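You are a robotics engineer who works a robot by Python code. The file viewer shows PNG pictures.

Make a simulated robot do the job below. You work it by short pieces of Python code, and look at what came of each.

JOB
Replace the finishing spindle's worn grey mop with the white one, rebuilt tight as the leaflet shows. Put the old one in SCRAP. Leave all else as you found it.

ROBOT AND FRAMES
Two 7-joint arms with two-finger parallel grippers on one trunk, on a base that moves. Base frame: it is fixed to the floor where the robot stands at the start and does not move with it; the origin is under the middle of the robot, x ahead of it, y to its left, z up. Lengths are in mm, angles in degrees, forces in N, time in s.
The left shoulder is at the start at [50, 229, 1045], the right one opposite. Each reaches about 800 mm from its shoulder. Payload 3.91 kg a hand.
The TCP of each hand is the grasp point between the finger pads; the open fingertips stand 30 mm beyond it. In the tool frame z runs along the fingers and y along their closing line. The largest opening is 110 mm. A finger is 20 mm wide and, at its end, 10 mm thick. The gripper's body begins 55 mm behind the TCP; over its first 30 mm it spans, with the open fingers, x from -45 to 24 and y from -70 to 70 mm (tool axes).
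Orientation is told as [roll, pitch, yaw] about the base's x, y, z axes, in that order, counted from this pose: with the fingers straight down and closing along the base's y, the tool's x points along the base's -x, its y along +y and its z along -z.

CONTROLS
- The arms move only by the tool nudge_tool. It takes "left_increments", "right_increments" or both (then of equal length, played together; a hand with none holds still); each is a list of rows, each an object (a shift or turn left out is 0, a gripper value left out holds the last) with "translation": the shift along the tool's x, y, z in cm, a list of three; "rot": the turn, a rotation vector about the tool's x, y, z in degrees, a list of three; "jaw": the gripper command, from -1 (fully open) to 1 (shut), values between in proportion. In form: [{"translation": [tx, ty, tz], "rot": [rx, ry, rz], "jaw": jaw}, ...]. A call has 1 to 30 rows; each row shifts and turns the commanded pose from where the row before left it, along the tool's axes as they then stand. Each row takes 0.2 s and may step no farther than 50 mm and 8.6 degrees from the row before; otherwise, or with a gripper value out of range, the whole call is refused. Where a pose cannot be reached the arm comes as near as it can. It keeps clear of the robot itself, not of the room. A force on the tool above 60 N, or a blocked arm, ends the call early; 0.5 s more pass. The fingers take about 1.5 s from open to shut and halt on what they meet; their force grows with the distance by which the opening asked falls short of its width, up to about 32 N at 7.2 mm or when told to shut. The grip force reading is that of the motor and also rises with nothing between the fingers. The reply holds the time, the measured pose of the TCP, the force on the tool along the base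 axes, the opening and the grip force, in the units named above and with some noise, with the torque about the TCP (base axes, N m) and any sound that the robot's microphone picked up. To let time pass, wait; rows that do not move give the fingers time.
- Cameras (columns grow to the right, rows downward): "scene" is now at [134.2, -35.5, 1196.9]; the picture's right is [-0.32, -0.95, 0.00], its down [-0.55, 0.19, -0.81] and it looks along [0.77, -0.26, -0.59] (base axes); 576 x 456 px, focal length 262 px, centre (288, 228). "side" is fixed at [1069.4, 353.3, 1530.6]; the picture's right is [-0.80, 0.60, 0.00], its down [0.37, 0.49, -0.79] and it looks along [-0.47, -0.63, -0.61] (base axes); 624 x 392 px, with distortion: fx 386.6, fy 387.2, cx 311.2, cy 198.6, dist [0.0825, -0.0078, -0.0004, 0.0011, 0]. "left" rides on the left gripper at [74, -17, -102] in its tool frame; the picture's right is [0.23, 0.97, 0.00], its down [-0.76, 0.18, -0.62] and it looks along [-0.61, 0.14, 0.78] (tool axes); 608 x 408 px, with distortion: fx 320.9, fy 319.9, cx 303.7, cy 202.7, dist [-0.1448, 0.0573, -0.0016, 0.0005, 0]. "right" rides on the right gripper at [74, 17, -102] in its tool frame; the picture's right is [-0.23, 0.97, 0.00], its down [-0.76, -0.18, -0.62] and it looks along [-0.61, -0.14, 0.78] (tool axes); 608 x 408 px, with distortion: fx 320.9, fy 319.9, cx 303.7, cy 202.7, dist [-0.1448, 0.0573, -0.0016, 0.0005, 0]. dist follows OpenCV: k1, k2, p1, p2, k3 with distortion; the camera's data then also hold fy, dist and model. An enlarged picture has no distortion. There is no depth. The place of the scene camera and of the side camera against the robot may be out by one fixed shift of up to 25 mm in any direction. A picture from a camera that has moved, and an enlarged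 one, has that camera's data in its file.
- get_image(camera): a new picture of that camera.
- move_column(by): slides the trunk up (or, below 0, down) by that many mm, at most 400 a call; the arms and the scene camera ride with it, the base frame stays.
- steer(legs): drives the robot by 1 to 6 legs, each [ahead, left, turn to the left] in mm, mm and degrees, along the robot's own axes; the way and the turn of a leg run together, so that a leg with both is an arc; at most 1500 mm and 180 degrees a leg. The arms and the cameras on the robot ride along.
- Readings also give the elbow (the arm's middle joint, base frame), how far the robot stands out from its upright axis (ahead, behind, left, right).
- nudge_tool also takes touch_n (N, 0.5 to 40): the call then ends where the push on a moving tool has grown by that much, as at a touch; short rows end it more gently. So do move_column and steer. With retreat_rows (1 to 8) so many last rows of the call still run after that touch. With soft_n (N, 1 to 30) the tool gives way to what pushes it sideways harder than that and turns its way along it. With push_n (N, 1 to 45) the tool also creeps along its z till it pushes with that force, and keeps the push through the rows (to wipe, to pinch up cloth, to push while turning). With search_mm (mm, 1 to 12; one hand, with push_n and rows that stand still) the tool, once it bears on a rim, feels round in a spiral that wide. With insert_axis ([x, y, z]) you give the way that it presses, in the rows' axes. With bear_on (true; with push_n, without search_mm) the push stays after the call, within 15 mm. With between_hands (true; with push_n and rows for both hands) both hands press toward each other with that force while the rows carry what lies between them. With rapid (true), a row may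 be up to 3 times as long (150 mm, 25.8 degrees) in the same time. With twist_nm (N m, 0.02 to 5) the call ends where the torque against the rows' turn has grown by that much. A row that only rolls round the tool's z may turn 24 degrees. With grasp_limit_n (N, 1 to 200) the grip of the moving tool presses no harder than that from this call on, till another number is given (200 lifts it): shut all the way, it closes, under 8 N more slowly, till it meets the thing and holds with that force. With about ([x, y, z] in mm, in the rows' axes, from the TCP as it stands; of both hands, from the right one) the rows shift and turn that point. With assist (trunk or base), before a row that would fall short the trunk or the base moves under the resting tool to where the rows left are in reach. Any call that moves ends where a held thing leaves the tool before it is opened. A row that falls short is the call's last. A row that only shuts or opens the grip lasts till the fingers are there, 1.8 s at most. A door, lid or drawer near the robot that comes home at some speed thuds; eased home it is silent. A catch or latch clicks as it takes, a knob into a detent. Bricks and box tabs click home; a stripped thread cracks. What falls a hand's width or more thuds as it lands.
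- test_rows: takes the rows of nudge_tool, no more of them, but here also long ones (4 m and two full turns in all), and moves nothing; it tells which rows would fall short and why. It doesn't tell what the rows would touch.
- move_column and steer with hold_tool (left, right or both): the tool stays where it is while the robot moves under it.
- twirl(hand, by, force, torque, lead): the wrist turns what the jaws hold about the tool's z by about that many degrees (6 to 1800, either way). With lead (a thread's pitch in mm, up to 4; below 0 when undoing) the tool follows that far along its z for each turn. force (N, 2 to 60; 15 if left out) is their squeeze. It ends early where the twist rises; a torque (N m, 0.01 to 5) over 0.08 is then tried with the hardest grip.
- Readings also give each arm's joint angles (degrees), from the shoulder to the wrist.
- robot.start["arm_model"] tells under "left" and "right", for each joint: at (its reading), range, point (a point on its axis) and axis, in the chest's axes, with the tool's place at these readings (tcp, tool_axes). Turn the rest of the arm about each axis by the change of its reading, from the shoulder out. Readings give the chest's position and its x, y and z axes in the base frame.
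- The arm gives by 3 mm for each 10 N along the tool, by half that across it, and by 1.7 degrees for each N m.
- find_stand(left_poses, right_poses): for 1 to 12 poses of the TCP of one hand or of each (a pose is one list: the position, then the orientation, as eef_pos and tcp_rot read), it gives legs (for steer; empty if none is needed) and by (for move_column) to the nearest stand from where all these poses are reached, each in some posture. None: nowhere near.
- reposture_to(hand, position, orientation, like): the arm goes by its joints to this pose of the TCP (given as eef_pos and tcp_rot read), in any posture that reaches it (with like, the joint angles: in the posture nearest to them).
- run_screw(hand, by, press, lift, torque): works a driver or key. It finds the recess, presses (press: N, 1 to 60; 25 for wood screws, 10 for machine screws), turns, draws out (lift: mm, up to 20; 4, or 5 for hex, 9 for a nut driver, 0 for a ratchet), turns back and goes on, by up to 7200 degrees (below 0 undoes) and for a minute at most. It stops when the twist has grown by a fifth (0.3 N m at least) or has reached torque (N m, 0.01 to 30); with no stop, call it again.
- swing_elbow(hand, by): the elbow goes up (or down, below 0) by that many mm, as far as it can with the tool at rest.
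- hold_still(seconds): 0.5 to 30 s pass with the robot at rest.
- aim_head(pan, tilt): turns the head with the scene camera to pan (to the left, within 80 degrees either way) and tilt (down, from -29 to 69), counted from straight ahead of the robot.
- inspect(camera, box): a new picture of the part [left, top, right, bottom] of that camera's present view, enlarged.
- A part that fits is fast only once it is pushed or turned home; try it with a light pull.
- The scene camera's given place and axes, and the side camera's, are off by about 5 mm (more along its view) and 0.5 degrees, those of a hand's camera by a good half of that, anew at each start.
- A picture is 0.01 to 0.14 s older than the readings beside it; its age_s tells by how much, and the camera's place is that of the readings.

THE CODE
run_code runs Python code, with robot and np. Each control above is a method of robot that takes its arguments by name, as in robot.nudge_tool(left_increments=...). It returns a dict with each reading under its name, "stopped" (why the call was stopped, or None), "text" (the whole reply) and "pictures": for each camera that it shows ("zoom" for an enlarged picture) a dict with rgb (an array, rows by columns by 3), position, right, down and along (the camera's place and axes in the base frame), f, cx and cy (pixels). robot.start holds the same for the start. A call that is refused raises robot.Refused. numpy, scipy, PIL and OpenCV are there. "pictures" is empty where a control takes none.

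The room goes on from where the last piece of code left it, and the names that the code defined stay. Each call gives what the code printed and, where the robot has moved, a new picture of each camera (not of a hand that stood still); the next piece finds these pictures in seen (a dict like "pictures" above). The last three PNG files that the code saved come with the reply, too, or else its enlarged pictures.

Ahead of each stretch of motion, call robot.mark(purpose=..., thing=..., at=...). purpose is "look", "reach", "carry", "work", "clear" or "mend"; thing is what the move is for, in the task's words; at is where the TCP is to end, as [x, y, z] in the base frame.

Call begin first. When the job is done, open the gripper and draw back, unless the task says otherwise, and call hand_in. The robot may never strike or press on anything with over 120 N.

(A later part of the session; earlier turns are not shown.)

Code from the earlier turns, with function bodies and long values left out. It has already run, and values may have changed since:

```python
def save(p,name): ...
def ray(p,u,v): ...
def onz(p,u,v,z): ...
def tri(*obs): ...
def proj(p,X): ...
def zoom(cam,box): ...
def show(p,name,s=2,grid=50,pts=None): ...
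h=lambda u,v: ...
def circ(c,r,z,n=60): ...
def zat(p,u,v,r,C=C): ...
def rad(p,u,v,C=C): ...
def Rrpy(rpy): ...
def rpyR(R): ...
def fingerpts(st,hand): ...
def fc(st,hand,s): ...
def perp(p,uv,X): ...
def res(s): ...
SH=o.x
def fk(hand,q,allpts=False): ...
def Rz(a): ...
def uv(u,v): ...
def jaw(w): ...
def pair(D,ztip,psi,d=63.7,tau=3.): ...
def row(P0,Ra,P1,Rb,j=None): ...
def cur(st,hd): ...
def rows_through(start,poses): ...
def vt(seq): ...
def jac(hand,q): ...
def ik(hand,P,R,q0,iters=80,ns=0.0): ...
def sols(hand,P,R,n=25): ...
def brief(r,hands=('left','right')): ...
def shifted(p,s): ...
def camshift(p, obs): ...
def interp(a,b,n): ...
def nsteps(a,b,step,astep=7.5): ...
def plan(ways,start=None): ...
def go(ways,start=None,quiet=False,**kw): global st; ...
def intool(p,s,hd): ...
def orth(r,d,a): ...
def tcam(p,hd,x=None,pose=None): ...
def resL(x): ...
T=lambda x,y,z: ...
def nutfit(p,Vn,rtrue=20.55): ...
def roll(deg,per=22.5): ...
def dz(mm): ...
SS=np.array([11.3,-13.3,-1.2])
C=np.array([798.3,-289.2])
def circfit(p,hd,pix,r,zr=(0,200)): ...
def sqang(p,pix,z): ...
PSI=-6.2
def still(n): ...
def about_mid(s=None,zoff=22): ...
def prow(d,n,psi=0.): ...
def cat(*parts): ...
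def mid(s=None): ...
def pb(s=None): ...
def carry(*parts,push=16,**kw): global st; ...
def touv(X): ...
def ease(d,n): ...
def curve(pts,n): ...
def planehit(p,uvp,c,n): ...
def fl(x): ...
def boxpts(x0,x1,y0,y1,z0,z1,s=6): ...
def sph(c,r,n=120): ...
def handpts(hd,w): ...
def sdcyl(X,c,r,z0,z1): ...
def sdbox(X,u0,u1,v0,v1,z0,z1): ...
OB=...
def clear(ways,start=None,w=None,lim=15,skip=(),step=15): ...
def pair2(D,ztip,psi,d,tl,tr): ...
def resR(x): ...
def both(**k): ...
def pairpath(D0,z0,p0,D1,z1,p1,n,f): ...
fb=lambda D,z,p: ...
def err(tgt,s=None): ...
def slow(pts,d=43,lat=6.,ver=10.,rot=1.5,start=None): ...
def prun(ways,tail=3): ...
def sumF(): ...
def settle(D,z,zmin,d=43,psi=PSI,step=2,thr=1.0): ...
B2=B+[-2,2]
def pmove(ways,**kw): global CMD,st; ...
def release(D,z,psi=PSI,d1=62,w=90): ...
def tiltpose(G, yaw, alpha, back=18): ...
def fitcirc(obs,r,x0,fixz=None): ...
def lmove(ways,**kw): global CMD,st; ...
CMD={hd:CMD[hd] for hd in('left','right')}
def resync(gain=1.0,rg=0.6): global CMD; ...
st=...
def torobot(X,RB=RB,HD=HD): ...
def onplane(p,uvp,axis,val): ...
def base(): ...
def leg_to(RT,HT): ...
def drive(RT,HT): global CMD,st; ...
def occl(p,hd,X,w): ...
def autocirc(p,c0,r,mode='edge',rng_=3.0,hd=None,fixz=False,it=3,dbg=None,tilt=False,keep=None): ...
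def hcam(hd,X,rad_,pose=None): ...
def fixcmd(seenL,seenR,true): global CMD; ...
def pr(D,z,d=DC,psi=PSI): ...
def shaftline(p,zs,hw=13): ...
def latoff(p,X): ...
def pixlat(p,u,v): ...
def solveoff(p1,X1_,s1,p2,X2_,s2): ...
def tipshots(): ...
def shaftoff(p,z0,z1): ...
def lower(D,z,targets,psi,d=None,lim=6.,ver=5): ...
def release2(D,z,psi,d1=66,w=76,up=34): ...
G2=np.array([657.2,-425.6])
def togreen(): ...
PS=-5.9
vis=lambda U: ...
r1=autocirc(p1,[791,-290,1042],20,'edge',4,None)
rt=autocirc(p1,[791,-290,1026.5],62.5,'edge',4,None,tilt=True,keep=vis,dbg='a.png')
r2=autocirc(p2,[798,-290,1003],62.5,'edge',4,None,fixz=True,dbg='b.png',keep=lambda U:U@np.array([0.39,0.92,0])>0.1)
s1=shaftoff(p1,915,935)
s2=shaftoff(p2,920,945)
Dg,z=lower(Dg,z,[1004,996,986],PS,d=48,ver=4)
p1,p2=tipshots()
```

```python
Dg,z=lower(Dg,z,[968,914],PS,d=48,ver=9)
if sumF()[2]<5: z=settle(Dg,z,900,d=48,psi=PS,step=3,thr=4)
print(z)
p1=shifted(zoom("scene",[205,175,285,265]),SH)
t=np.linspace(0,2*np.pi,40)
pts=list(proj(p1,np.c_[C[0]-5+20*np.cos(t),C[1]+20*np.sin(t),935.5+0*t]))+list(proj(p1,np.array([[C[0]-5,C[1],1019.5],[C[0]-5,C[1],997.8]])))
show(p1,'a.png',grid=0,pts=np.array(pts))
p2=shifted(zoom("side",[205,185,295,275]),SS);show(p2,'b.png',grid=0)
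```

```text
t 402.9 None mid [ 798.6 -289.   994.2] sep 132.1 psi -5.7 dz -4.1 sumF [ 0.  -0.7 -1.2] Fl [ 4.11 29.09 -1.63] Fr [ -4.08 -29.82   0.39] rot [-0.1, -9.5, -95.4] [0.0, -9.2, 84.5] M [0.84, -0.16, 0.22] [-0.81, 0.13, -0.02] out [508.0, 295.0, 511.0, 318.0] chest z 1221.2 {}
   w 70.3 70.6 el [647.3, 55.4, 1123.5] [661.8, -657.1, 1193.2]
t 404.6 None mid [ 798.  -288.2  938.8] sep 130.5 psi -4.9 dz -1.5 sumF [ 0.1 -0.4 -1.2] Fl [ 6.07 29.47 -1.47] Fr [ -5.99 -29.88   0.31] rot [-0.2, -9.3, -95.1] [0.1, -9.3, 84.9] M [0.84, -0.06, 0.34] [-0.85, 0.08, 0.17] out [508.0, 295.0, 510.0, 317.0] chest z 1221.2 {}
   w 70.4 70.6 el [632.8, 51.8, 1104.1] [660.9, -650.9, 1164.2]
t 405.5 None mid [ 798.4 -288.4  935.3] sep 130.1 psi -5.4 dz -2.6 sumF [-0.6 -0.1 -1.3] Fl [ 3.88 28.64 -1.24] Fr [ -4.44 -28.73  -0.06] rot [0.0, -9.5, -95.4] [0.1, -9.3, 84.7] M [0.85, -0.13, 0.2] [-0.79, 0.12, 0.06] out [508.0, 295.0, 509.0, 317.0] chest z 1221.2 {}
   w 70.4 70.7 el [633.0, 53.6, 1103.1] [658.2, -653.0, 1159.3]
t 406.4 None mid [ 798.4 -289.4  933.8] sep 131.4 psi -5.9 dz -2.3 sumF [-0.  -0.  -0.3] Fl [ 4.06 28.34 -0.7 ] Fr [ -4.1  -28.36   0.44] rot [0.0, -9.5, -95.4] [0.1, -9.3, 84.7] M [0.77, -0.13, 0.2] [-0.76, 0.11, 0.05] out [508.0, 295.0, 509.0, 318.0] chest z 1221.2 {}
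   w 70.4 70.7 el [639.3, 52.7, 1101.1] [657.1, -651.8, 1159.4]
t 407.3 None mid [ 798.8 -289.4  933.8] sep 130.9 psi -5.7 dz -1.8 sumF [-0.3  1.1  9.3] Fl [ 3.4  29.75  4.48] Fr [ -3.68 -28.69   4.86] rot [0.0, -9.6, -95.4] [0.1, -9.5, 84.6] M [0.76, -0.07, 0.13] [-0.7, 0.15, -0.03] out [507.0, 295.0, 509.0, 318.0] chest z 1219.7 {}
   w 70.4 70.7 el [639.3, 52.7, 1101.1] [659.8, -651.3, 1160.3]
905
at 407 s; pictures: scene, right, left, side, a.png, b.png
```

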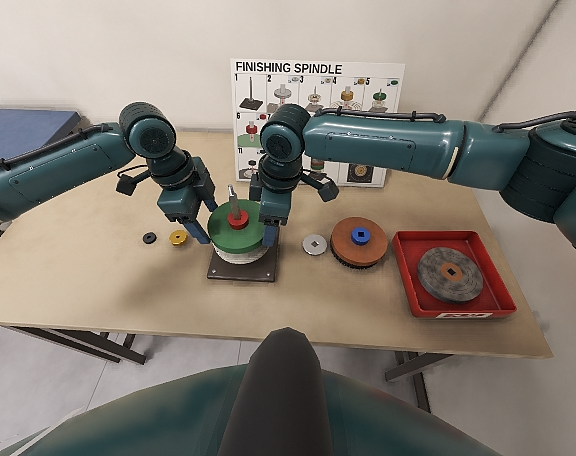

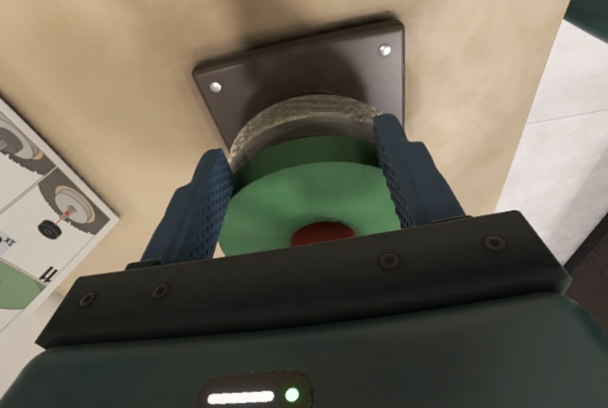

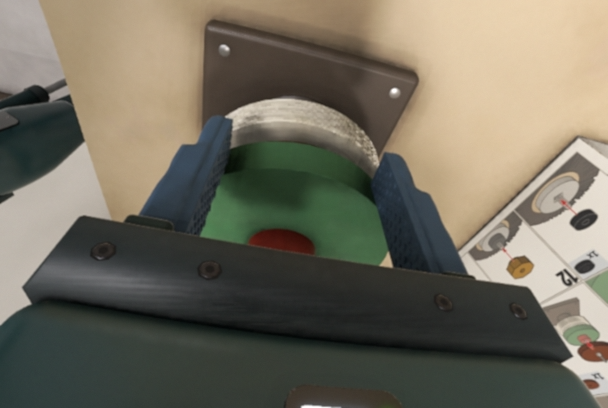

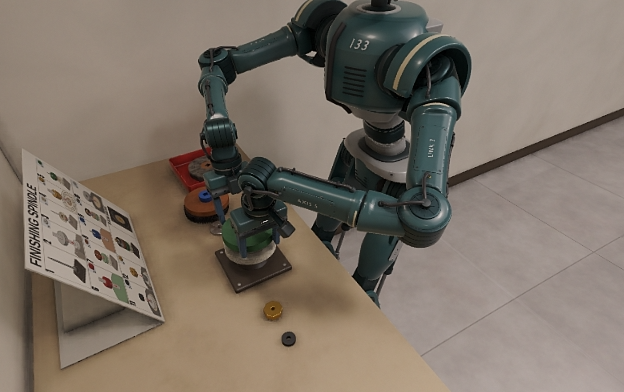

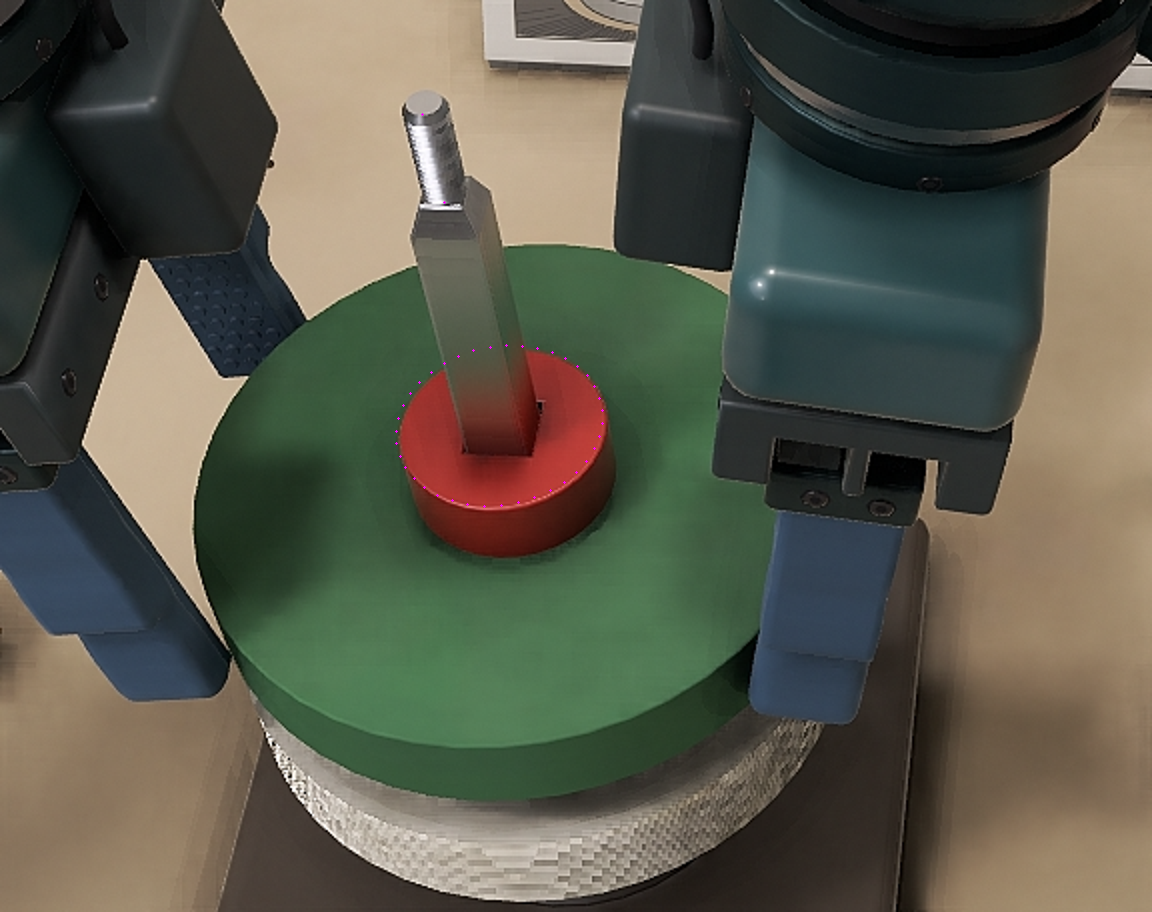

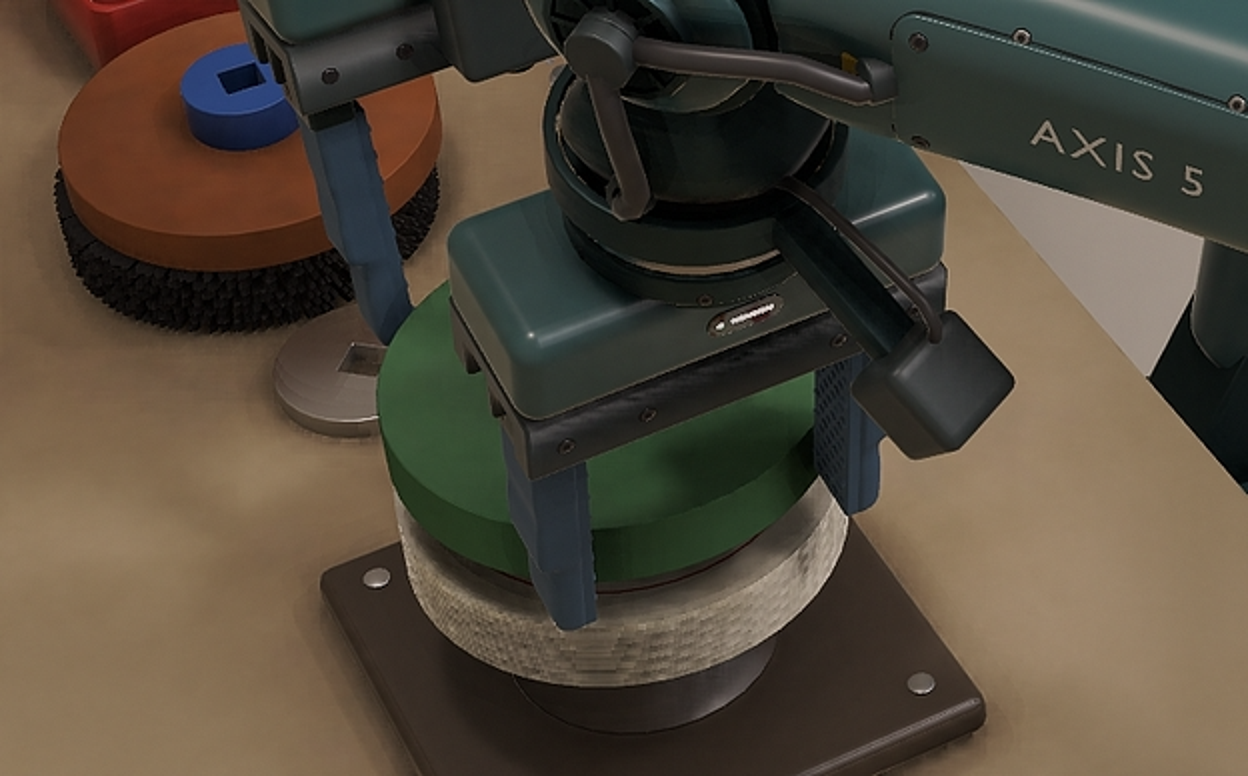

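```python
import types
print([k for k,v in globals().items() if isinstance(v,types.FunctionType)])
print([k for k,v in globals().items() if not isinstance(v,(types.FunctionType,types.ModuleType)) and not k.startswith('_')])
t=robot.test_rows(**plan([pr(B2,833,62,PSI)]));print({k:v for k,v in t.items() if k!='pictures'})
p1=shifted(zoom("scene",[318,205,402,280]),SH);show(p1,'a.png',grid=0)
p2=shifted(zoom("side",[178,180,238,230]),SS);show(p2,'b.png',grid=0)
print(autocirc(p1,[792,-554,856],20,'edge',5,None,fixz=True),autocirc(p1,[792,-554,840],62.5,'edge',5,None,fixz=True))
print(autocirc(p2,[798,-554,856],20,'edge',5,None,fixz=True),autocirc(p2,[798,-554,840],62.5,'edge',5,None,fixz=True))
```

```text
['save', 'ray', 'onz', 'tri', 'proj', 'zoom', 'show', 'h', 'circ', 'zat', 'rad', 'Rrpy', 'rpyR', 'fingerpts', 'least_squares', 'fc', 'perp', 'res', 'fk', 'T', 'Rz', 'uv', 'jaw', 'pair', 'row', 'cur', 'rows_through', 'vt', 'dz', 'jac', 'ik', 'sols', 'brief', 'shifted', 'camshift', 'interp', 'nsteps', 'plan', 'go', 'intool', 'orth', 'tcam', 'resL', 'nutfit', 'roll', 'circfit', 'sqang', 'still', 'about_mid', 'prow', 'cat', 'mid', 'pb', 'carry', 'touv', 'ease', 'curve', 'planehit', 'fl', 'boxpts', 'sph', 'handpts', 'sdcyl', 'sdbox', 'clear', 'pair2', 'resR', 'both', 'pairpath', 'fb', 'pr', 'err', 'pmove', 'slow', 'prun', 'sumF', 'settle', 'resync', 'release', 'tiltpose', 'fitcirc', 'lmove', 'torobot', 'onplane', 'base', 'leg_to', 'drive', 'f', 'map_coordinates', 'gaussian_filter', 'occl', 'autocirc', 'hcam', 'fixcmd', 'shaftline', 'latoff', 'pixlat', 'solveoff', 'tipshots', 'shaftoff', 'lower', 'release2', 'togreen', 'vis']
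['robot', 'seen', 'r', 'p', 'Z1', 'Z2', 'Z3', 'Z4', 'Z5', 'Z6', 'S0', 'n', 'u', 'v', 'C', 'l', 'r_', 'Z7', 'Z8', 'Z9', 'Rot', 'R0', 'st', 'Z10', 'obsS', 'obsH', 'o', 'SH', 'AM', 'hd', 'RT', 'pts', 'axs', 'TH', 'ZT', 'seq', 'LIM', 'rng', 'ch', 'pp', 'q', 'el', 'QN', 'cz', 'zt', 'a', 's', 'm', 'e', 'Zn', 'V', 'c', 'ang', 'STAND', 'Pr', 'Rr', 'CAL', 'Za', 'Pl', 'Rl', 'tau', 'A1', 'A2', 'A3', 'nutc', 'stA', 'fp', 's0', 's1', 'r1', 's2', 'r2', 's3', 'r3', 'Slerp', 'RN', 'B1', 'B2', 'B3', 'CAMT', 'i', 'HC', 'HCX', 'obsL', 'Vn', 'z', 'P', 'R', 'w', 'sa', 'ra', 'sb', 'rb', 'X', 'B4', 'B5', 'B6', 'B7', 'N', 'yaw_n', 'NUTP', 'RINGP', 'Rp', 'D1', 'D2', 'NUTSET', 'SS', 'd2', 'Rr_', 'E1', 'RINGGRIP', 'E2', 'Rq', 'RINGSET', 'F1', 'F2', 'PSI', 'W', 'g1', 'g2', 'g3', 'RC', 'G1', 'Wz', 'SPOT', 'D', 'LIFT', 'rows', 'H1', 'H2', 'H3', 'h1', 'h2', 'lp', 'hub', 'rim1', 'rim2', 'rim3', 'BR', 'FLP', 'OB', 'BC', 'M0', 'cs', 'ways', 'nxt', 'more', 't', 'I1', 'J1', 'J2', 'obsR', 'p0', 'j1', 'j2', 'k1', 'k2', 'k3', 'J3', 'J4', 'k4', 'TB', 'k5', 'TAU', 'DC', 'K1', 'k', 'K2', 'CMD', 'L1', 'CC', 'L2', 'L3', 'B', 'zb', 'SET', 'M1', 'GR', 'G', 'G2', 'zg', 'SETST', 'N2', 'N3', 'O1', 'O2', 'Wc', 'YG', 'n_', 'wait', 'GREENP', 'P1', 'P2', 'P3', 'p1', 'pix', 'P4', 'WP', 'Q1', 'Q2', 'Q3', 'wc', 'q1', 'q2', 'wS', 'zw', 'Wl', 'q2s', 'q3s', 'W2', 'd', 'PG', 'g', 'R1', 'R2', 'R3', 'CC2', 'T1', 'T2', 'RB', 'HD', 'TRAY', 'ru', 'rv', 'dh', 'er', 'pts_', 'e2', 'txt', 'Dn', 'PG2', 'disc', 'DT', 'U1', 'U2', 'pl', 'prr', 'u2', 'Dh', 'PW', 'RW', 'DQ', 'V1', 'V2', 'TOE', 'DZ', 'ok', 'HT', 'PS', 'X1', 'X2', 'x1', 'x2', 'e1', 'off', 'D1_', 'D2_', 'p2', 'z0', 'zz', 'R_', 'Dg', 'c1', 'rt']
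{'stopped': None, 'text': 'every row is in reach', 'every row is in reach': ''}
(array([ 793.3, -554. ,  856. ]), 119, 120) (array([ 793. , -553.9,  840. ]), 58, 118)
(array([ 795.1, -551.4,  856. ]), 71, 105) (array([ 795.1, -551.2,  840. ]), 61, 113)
at 407 s; pictures: scene, side, a.png, b.png
```

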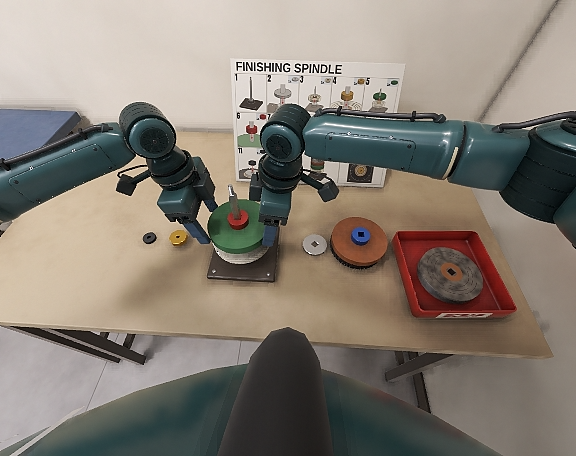

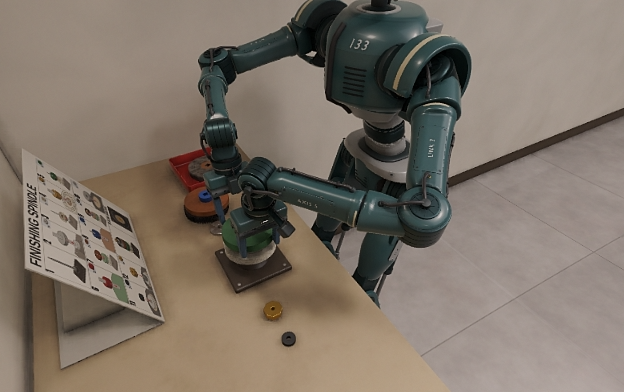

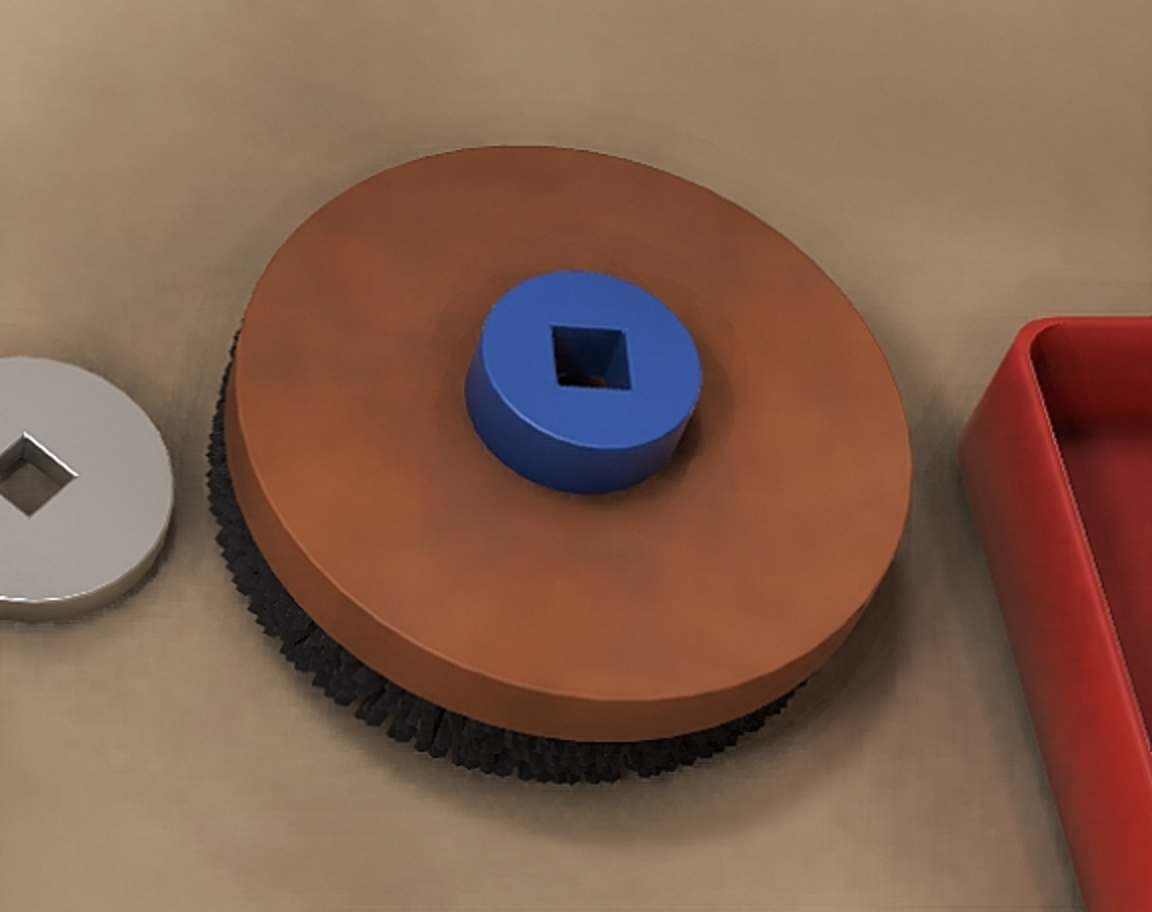

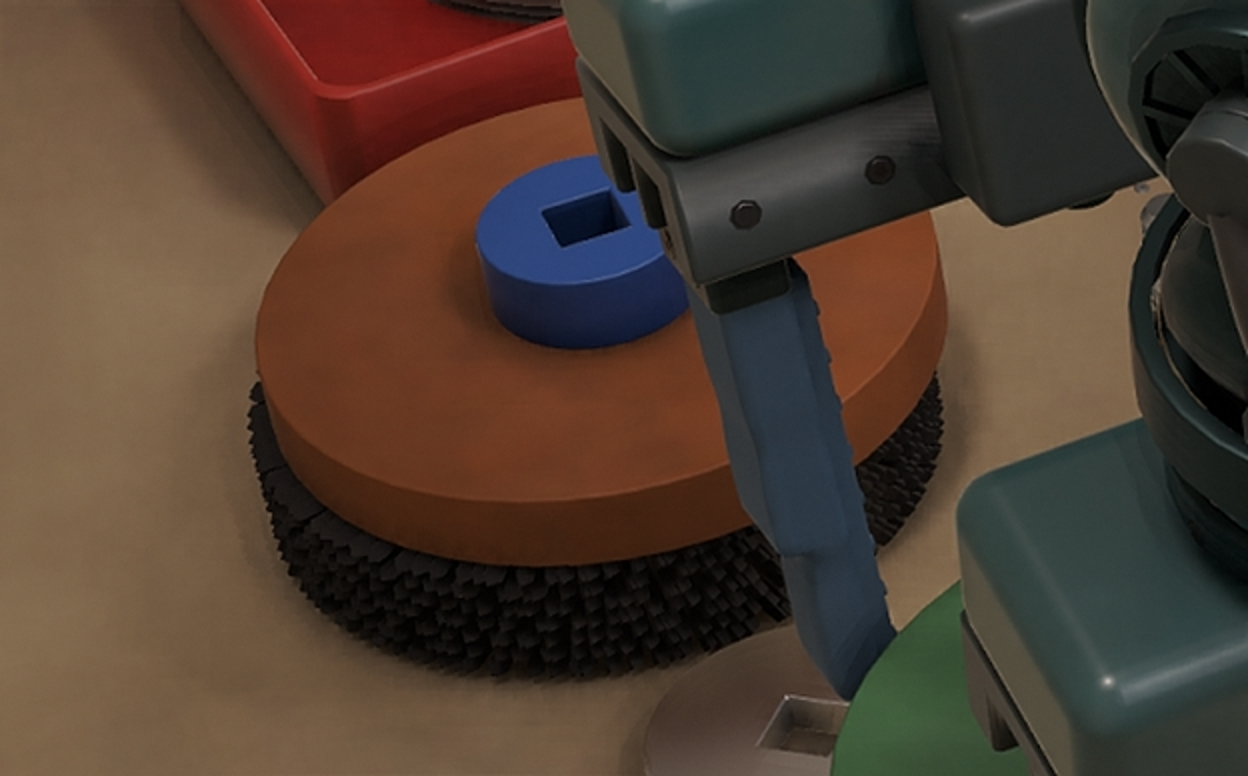

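```python
CHP=np.array(st['chest position']);CHR=np.array(st['chest axes']).T
def simarm(hd,ways,q=None):
    q=np.array(st[hd+'_joint angles'] if q is None else q,float);now=cur(st,hd);out=[]
    for w_ in ways:
        for P,R in interp(now,w_[hd],6):
            q,e,pts=ik(hd,CHR.T@(P-CHP),CHR.T@R,q)
        now=w_[hd];E=CHP+CHR@pts[3];out.append((touv(E[:2]).round(),E[2].round(),q.round(),round(e,1)))
    return out
OB['green']=lambda X:X[:,0]*0+99
OB['stack']=lambda X:sdcyl(X,C,62.5,860,920)
OB['spacer']=lambda X:sdcyl(X,C,20,860,936)
B2=np.array([797.3,-553.2])
def tobrown():
    return [{**pr(uv(0,-3),990,69,PSI),'n':2,'w':{'left':70,'right':70}},{**pr(uv(3,-20),1030,69,PSI),'n':2},{**pr(uv(6,-75),1036,68,PSI),'n':2},{**pr(uv(14,-150),1015,67,PSI),'n':2},{**pr(uv(22,-225),940,67,PSI),'n':3},{**pr(B2,872,67,PSI),'n':3},{**pr(B2,872,67,PSI),'n':1}]
print(clear(tobrown(),pr(C,940,67,PS),70,lim=25))
for o in simarm('right',tobrown()+[pr(B2,807,62,PSI)]): print(o)
for o in simarm('left',tobrown()+[pr(B2,807,62,PSI)]): print(o)
print('check green',simarm('right',[pr(uv(-118,-45),912,67,PSI),pr(G2,845,67,PSI)]),touv(np.array([554.5,-813.6])))
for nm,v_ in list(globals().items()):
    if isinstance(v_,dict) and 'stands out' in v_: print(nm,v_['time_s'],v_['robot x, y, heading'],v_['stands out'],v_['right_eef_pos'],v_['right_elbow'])
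```

```text
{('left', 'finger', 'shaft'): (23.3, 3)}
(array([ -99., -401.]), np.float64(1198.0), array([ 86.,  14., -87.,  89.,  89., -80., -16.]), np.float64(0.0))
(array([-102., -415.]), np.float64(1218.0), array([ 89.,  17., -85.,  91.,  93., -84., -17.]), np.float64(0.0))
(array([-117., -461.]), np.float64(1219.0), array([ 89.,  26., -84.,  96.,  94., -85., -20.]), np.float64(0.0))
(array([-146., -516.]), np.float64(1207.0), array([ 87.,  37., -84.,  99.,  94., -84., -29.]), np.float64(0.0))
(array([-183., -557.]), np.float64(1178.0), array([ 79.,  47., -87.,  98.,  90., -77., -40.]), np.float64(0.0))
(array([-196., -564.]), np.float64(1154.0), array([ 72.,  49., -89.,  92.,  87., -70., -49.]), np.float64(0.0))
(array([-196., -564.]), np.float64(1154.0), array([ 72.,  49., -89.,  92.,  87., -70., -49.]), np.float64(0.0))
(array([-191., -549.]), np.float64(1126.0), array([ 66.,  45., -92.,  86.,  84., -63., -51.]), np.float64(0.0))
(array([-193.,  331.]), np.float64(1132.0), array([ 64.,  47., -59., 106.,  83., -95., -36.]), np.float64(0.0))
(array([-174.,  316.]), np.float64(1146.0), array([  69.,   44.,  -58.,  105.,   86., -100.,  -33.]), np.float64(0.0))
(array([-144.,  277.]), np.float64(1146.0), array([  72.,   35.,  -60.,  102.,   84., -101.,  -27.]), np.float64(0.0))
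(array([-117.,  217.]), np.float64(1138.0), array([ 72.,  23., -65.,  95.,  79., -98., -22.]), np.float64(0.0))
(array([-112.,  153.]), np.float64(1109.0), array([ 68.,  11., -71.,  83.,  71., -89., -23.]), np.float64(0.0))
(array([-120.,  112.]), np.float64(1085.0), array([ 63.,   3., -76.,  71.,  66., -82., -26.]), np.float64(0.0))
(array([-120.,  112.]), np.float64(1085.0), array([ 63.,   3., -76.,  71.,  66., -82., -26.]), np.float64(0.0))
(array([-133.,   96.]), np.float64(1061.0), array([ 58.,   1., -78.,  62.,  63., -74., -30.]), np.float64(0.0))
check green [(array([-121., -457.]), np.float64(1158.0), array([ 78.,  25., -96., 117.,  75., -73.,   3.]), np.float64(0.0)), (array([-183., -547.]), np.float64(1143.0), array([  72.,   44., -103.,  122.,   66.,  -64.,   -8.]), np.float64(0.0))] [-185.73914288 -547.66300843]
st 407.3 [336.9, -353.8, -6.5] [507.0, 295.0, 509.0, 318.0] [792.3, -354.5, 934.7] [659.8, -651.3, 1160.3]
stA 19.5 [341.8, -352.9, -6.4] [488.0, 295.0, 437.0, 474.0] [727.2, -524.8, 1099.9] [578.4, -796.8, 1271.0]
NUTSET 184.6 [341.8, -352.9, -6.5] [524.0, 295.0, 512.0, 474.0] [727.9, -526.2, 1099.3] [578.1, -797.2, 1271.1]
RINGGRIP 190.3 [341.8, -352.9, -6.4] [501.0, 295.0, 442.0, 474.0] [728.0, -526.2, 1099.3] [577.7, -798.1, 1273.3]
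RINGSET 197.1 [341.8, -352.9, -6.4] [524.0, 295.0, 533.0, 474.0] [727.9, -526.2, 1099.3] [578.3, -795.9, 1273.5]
at 407 s; pictures: none, as the robot has not moved
```

```python
robot.mark(purpose="clear",thing="green disc",at=[798.3,-289.2,970])
release2(Dg,z,PS,66,80,38)
if not st['stopped']:
    err(CMD);resync(1.0,0.8);DZ={'left':0.,'right':0.}
    robot.mark(purpose="reach",thing="brown disc",at=[B2[0],B2[1],861])
    pmove(tobrown())
    err(CMD)
    for hd in('left','right'):
        p=hcam(hd,np.r_[B2,856],30)
        print(hd,autocirc(p,[B2[0],B2[1],856],20,'edge',5,None,fixz=True),autocirc(p,[B2[0],B2[1],856],20,'edge',5,None,dbg=hd+'.png'))
        p=hcam(hd,np.r_[B2,840],66);print('   rim',autocirc(p,[B2[0],B2[1],840],62.5,'edge',5,hd))
```

```text
t 409.3 None mid [ 798.  -289.2  970. ] sep 143.7 psi -5.3 dz -0.3 sumF [ 0.8 -0.7  0.3] Fl [ 0.2 -0.6  0.1] Fr [ 0.6 -0.1  0.2] rot [0.0, -12.1, -95.8] [0.2, -11.9, 84.1] M [0.03, -0.04, 0.04] [-0.03, 0.0, -0.01] out [507.0, 295.0, 520.0, 334.0] chest z 1218.8 {}
   w 79.3 79.8 el [635.7, 63.0, 1117.2] [654.4, -671.2, 1176.9]
  err left [ 2.1 -1.8 -2.4] [-0.1  0.   0.1]
  err right [ 3.7  0.7 -2.1] [-0.1  0.2  0. ]
t 412.6 None mid [ 793.6 -553.8  899.2] sep 150.9 psi -6.3 dz 0.2 sumF [ 0.2 -0.1  0.2] Fl [ 0.4 -0.2 -0.1] Fr [-0.2  0.1  0.3] rot [-0.2, -12.2, -96.4] [-0.3, -12.1, 83.7] M [-0.01, 0.02, 0.02] [0.0, 0.0, -0.01] out [532.0, 295.0, 299.0, 516.0] chest z 1220.3 {}
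   w 69.7 70.1 el [694.0, -160.6, 1085.3] [539.1, -832.6, 1154.6]
  err left [-3.4  1.6 -2. ] [-0.2  0.2 -0.2]
  err right [-4.1 -2.8 -2.2] [ 0.1 -0.3 -0.2]
left (array([ 802.3, -555.6,  856. ]), 115, 120) (array([ 802.3, -556.1,  855.6]), 114, 120)
   rim (array([ 802.7, -555.4,  840. ]), 22, 27)
right (array([ 800.2, -556.3,  856. ]), 21, 87) (array([ 797.4, -574.4,  869.3]), 37, 104)
   rim (array([ 802.8, -547.5,  828.1]), 30, 32)
at 413 s; pictures: scene, right, left, side, left.png, right.png
```

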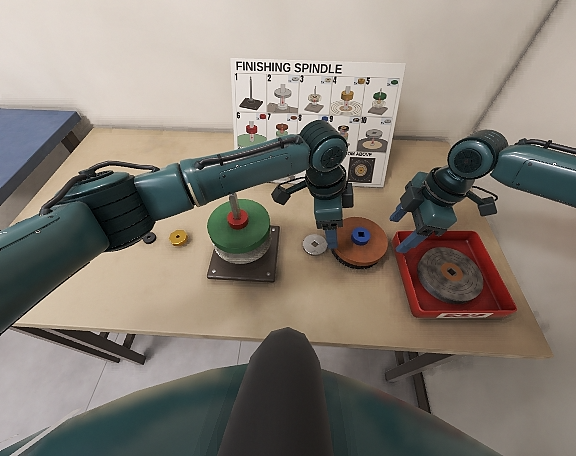

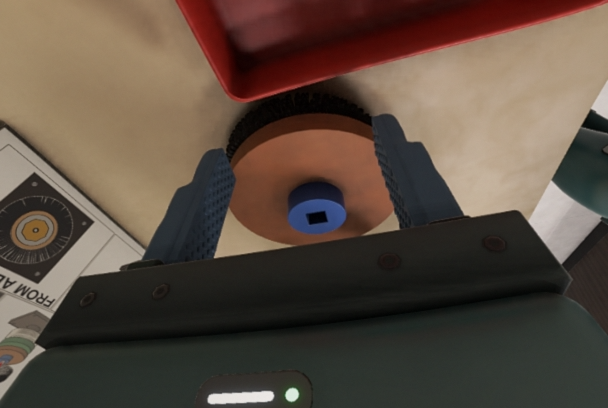

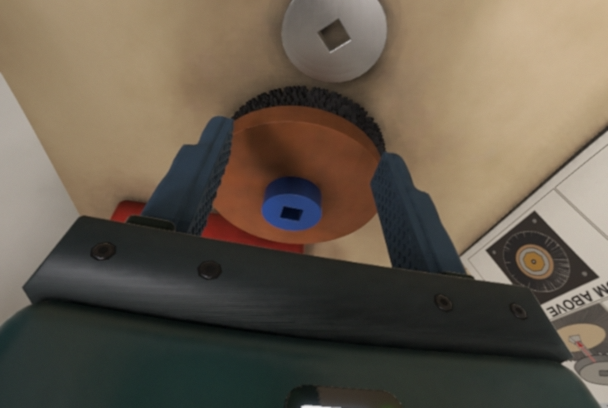

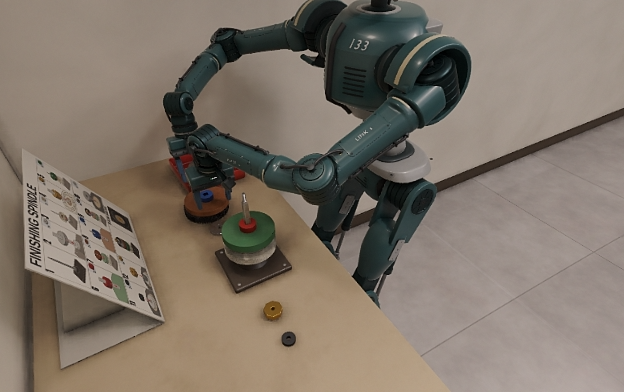

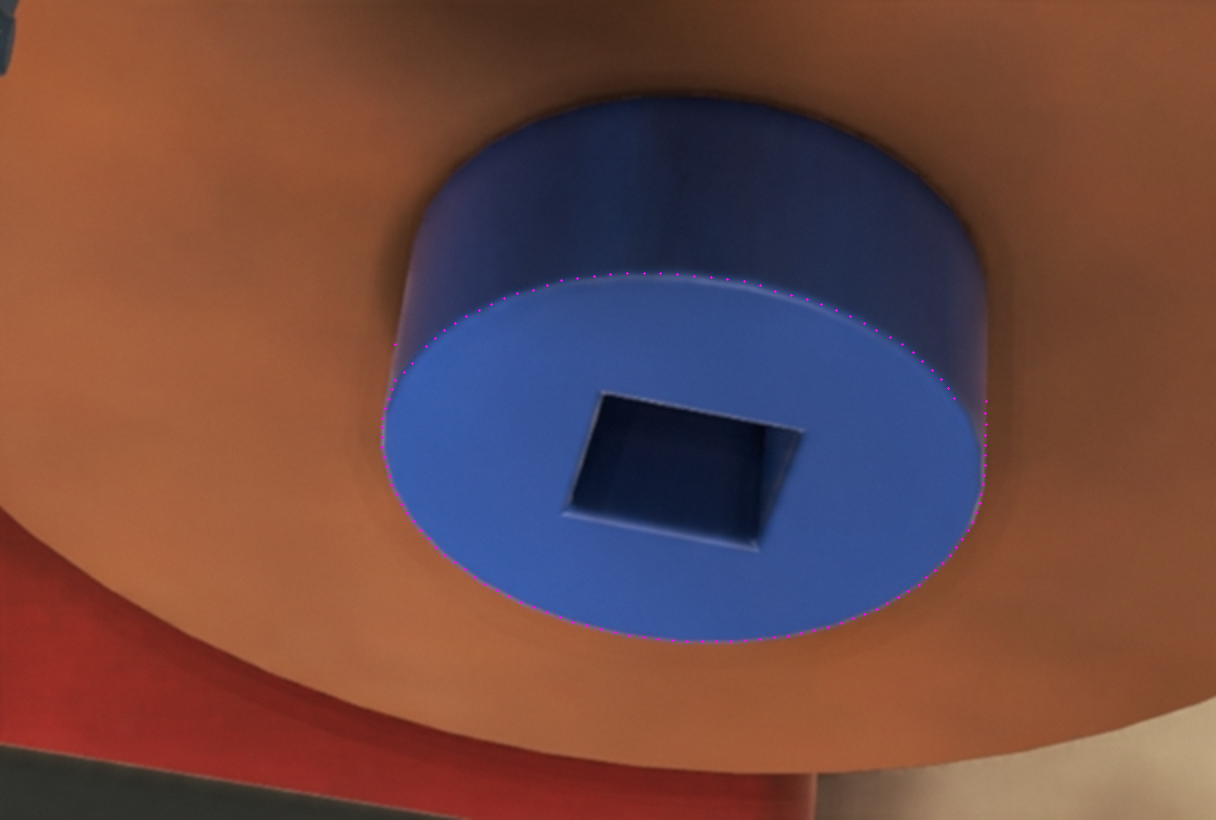

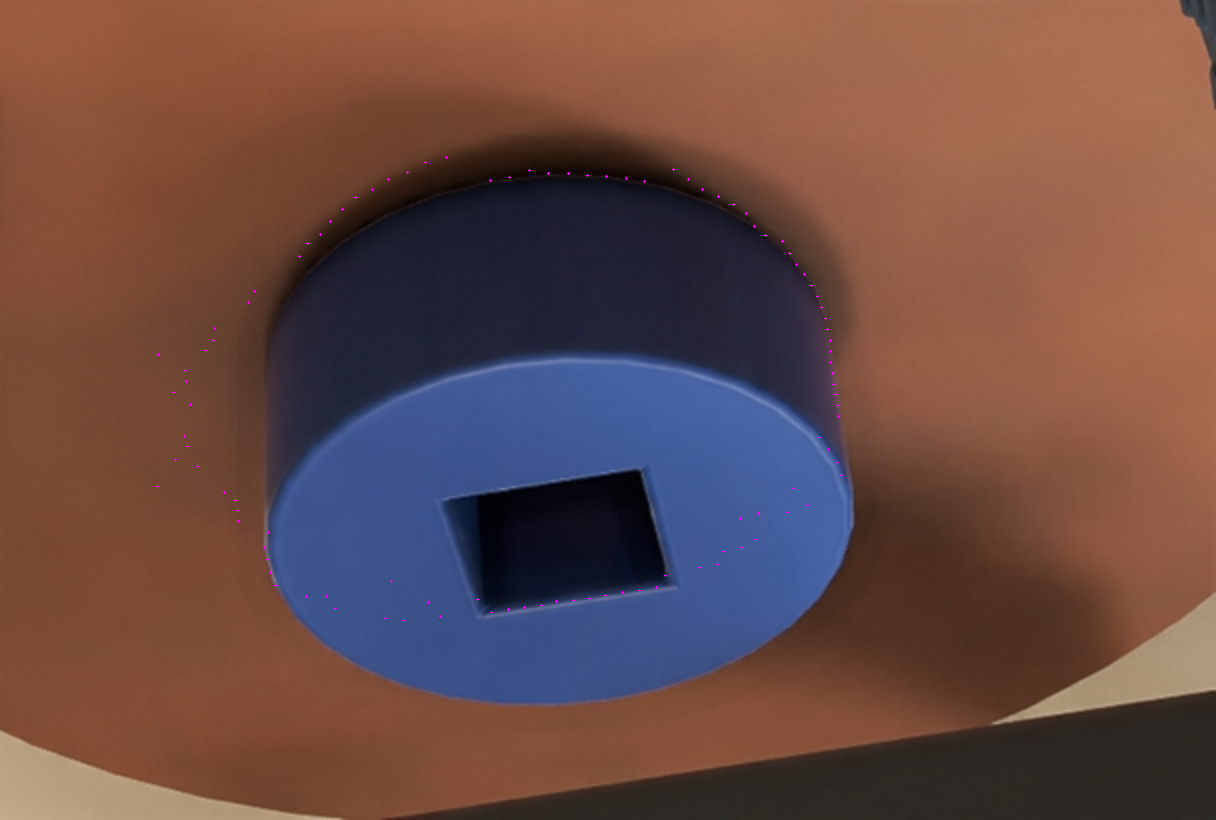

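```python
pR=hcam('right',np.r_[B2,856],30)
c,ang,sz=sqang(pR,[(440,499),(647,466),(677,588),(481,619)],856);print(c,ang,sz)
print(autocirc(pR,[c[0],c[1],856],20,'edge',2,None,fixz=True),autocirc(pR,[c[0],c[1],856],20,'edge',2,None,dbg='a.png'))
pL=hcam('left',np.r_[B2,856],30)
print(sqang(pL,[(601,391),(806,430),(759,551),(562,515)],856))
p=hcam('right',np.r_[B2,840],66);print('   rim',autocirc(p,[c[0],c[1],840],62.5,'edge',3,'right',dbg='b.png'))
p1=shifted(zoom("scene",[318,205,402,280]),SH);print(sqang(p1,[(549,324),(628,328),(632,391),(556,387)],856))
```

```text
[ 803.5 -543.3  856. ] -7.4 14.3
(array([ 803.5, -543.6,  856. ]), 117, 120) (array([ 803.5, -543.7,  856.1]), 117, 120)
(array([ 802.3, -556. ,  856. ]), -6.9, np.float64(13.8))
   rim (array([ 803.3, -546.1,  841.9]), 26, 26)
(array([ 793.3, -553.8,  856. ]), -7.2, np.float64(14.2))
at 413 s; pictures: a.png, b.png
```

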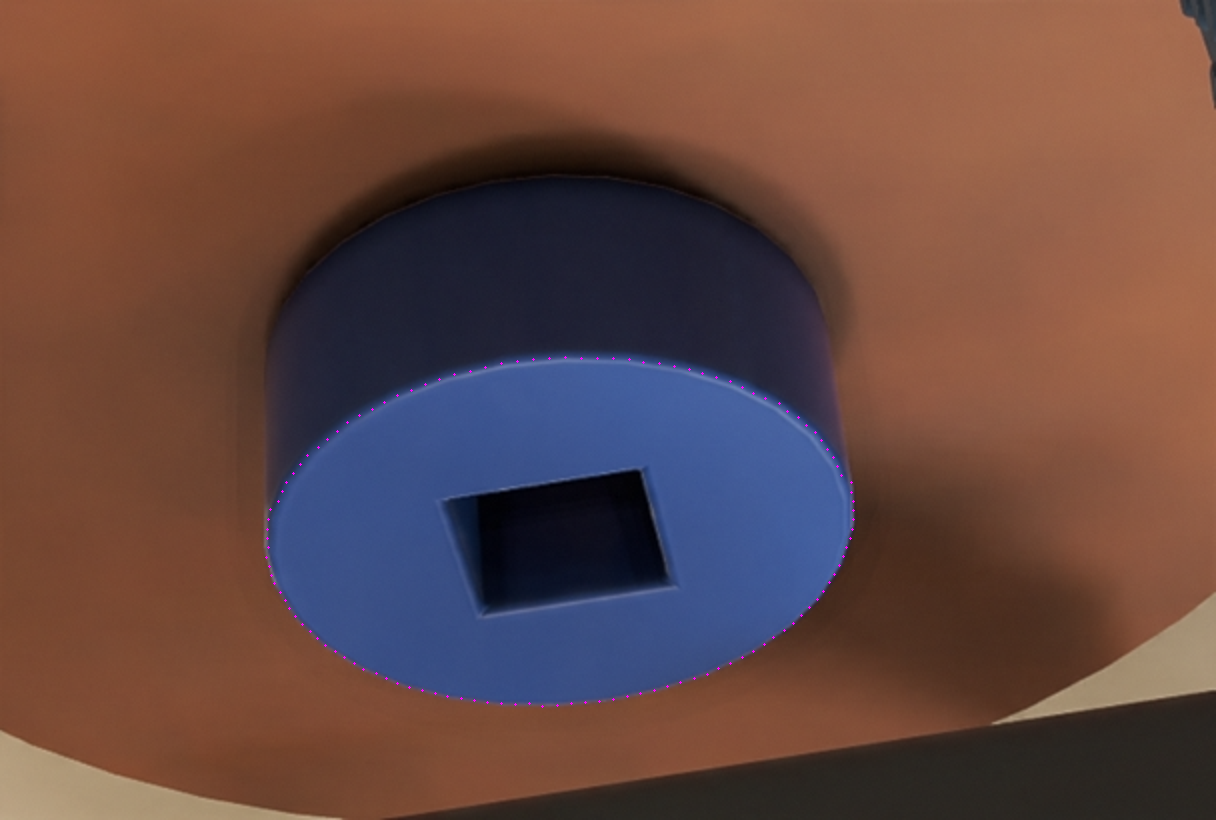

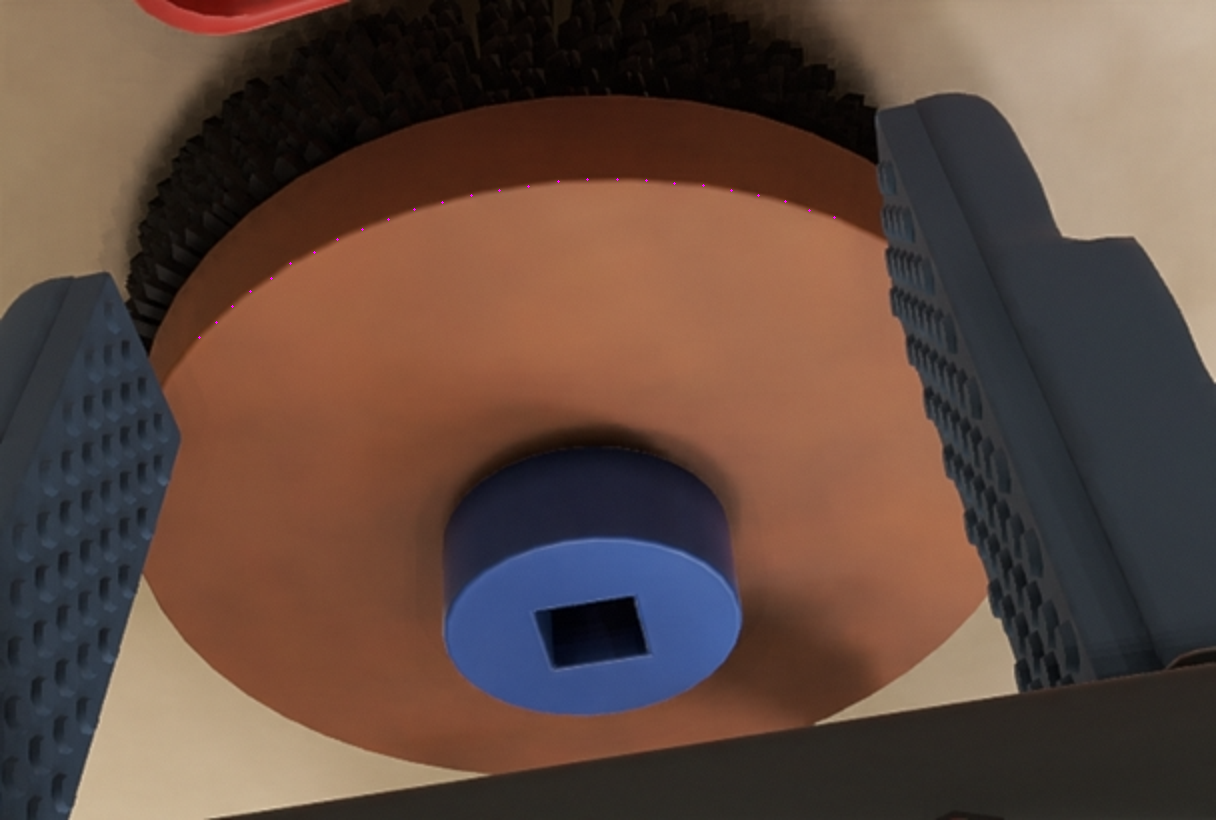

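```python
q=tcam(zoom('right',[180,0,480,200]),'right',pose=CMD['right']);show(q,'a.png',grid=0)
q2=shifted(zoom('scene',[360,190,450,270]),SH)
P,R=cur(st,'right');tips=[P+R@[x_,s_*y_,30] for x_ in(-10,10) for s_ in(-1,1) for y_ in(35,45)]
P,R=cur(st,'left');tipl=[P+R@[x_,s_*y_,30] for x_ in(-10,10) for s_ in(-1,1) for y_ in(35,45)]
show(q2,'b.png',grid=0,pts=proj(q2,np.array(tips)+[-5.3,-0.7,0]))
q3=shifted(zoom('scene',[295,195,385,275]),SH)
show(q3,'c.png',grid=0,pts=proj(q3,np.array(tipl)+[-5.3,-0.7,0]))
```

```text
at 413 s; pictures: a.png, b.png, c.png
```

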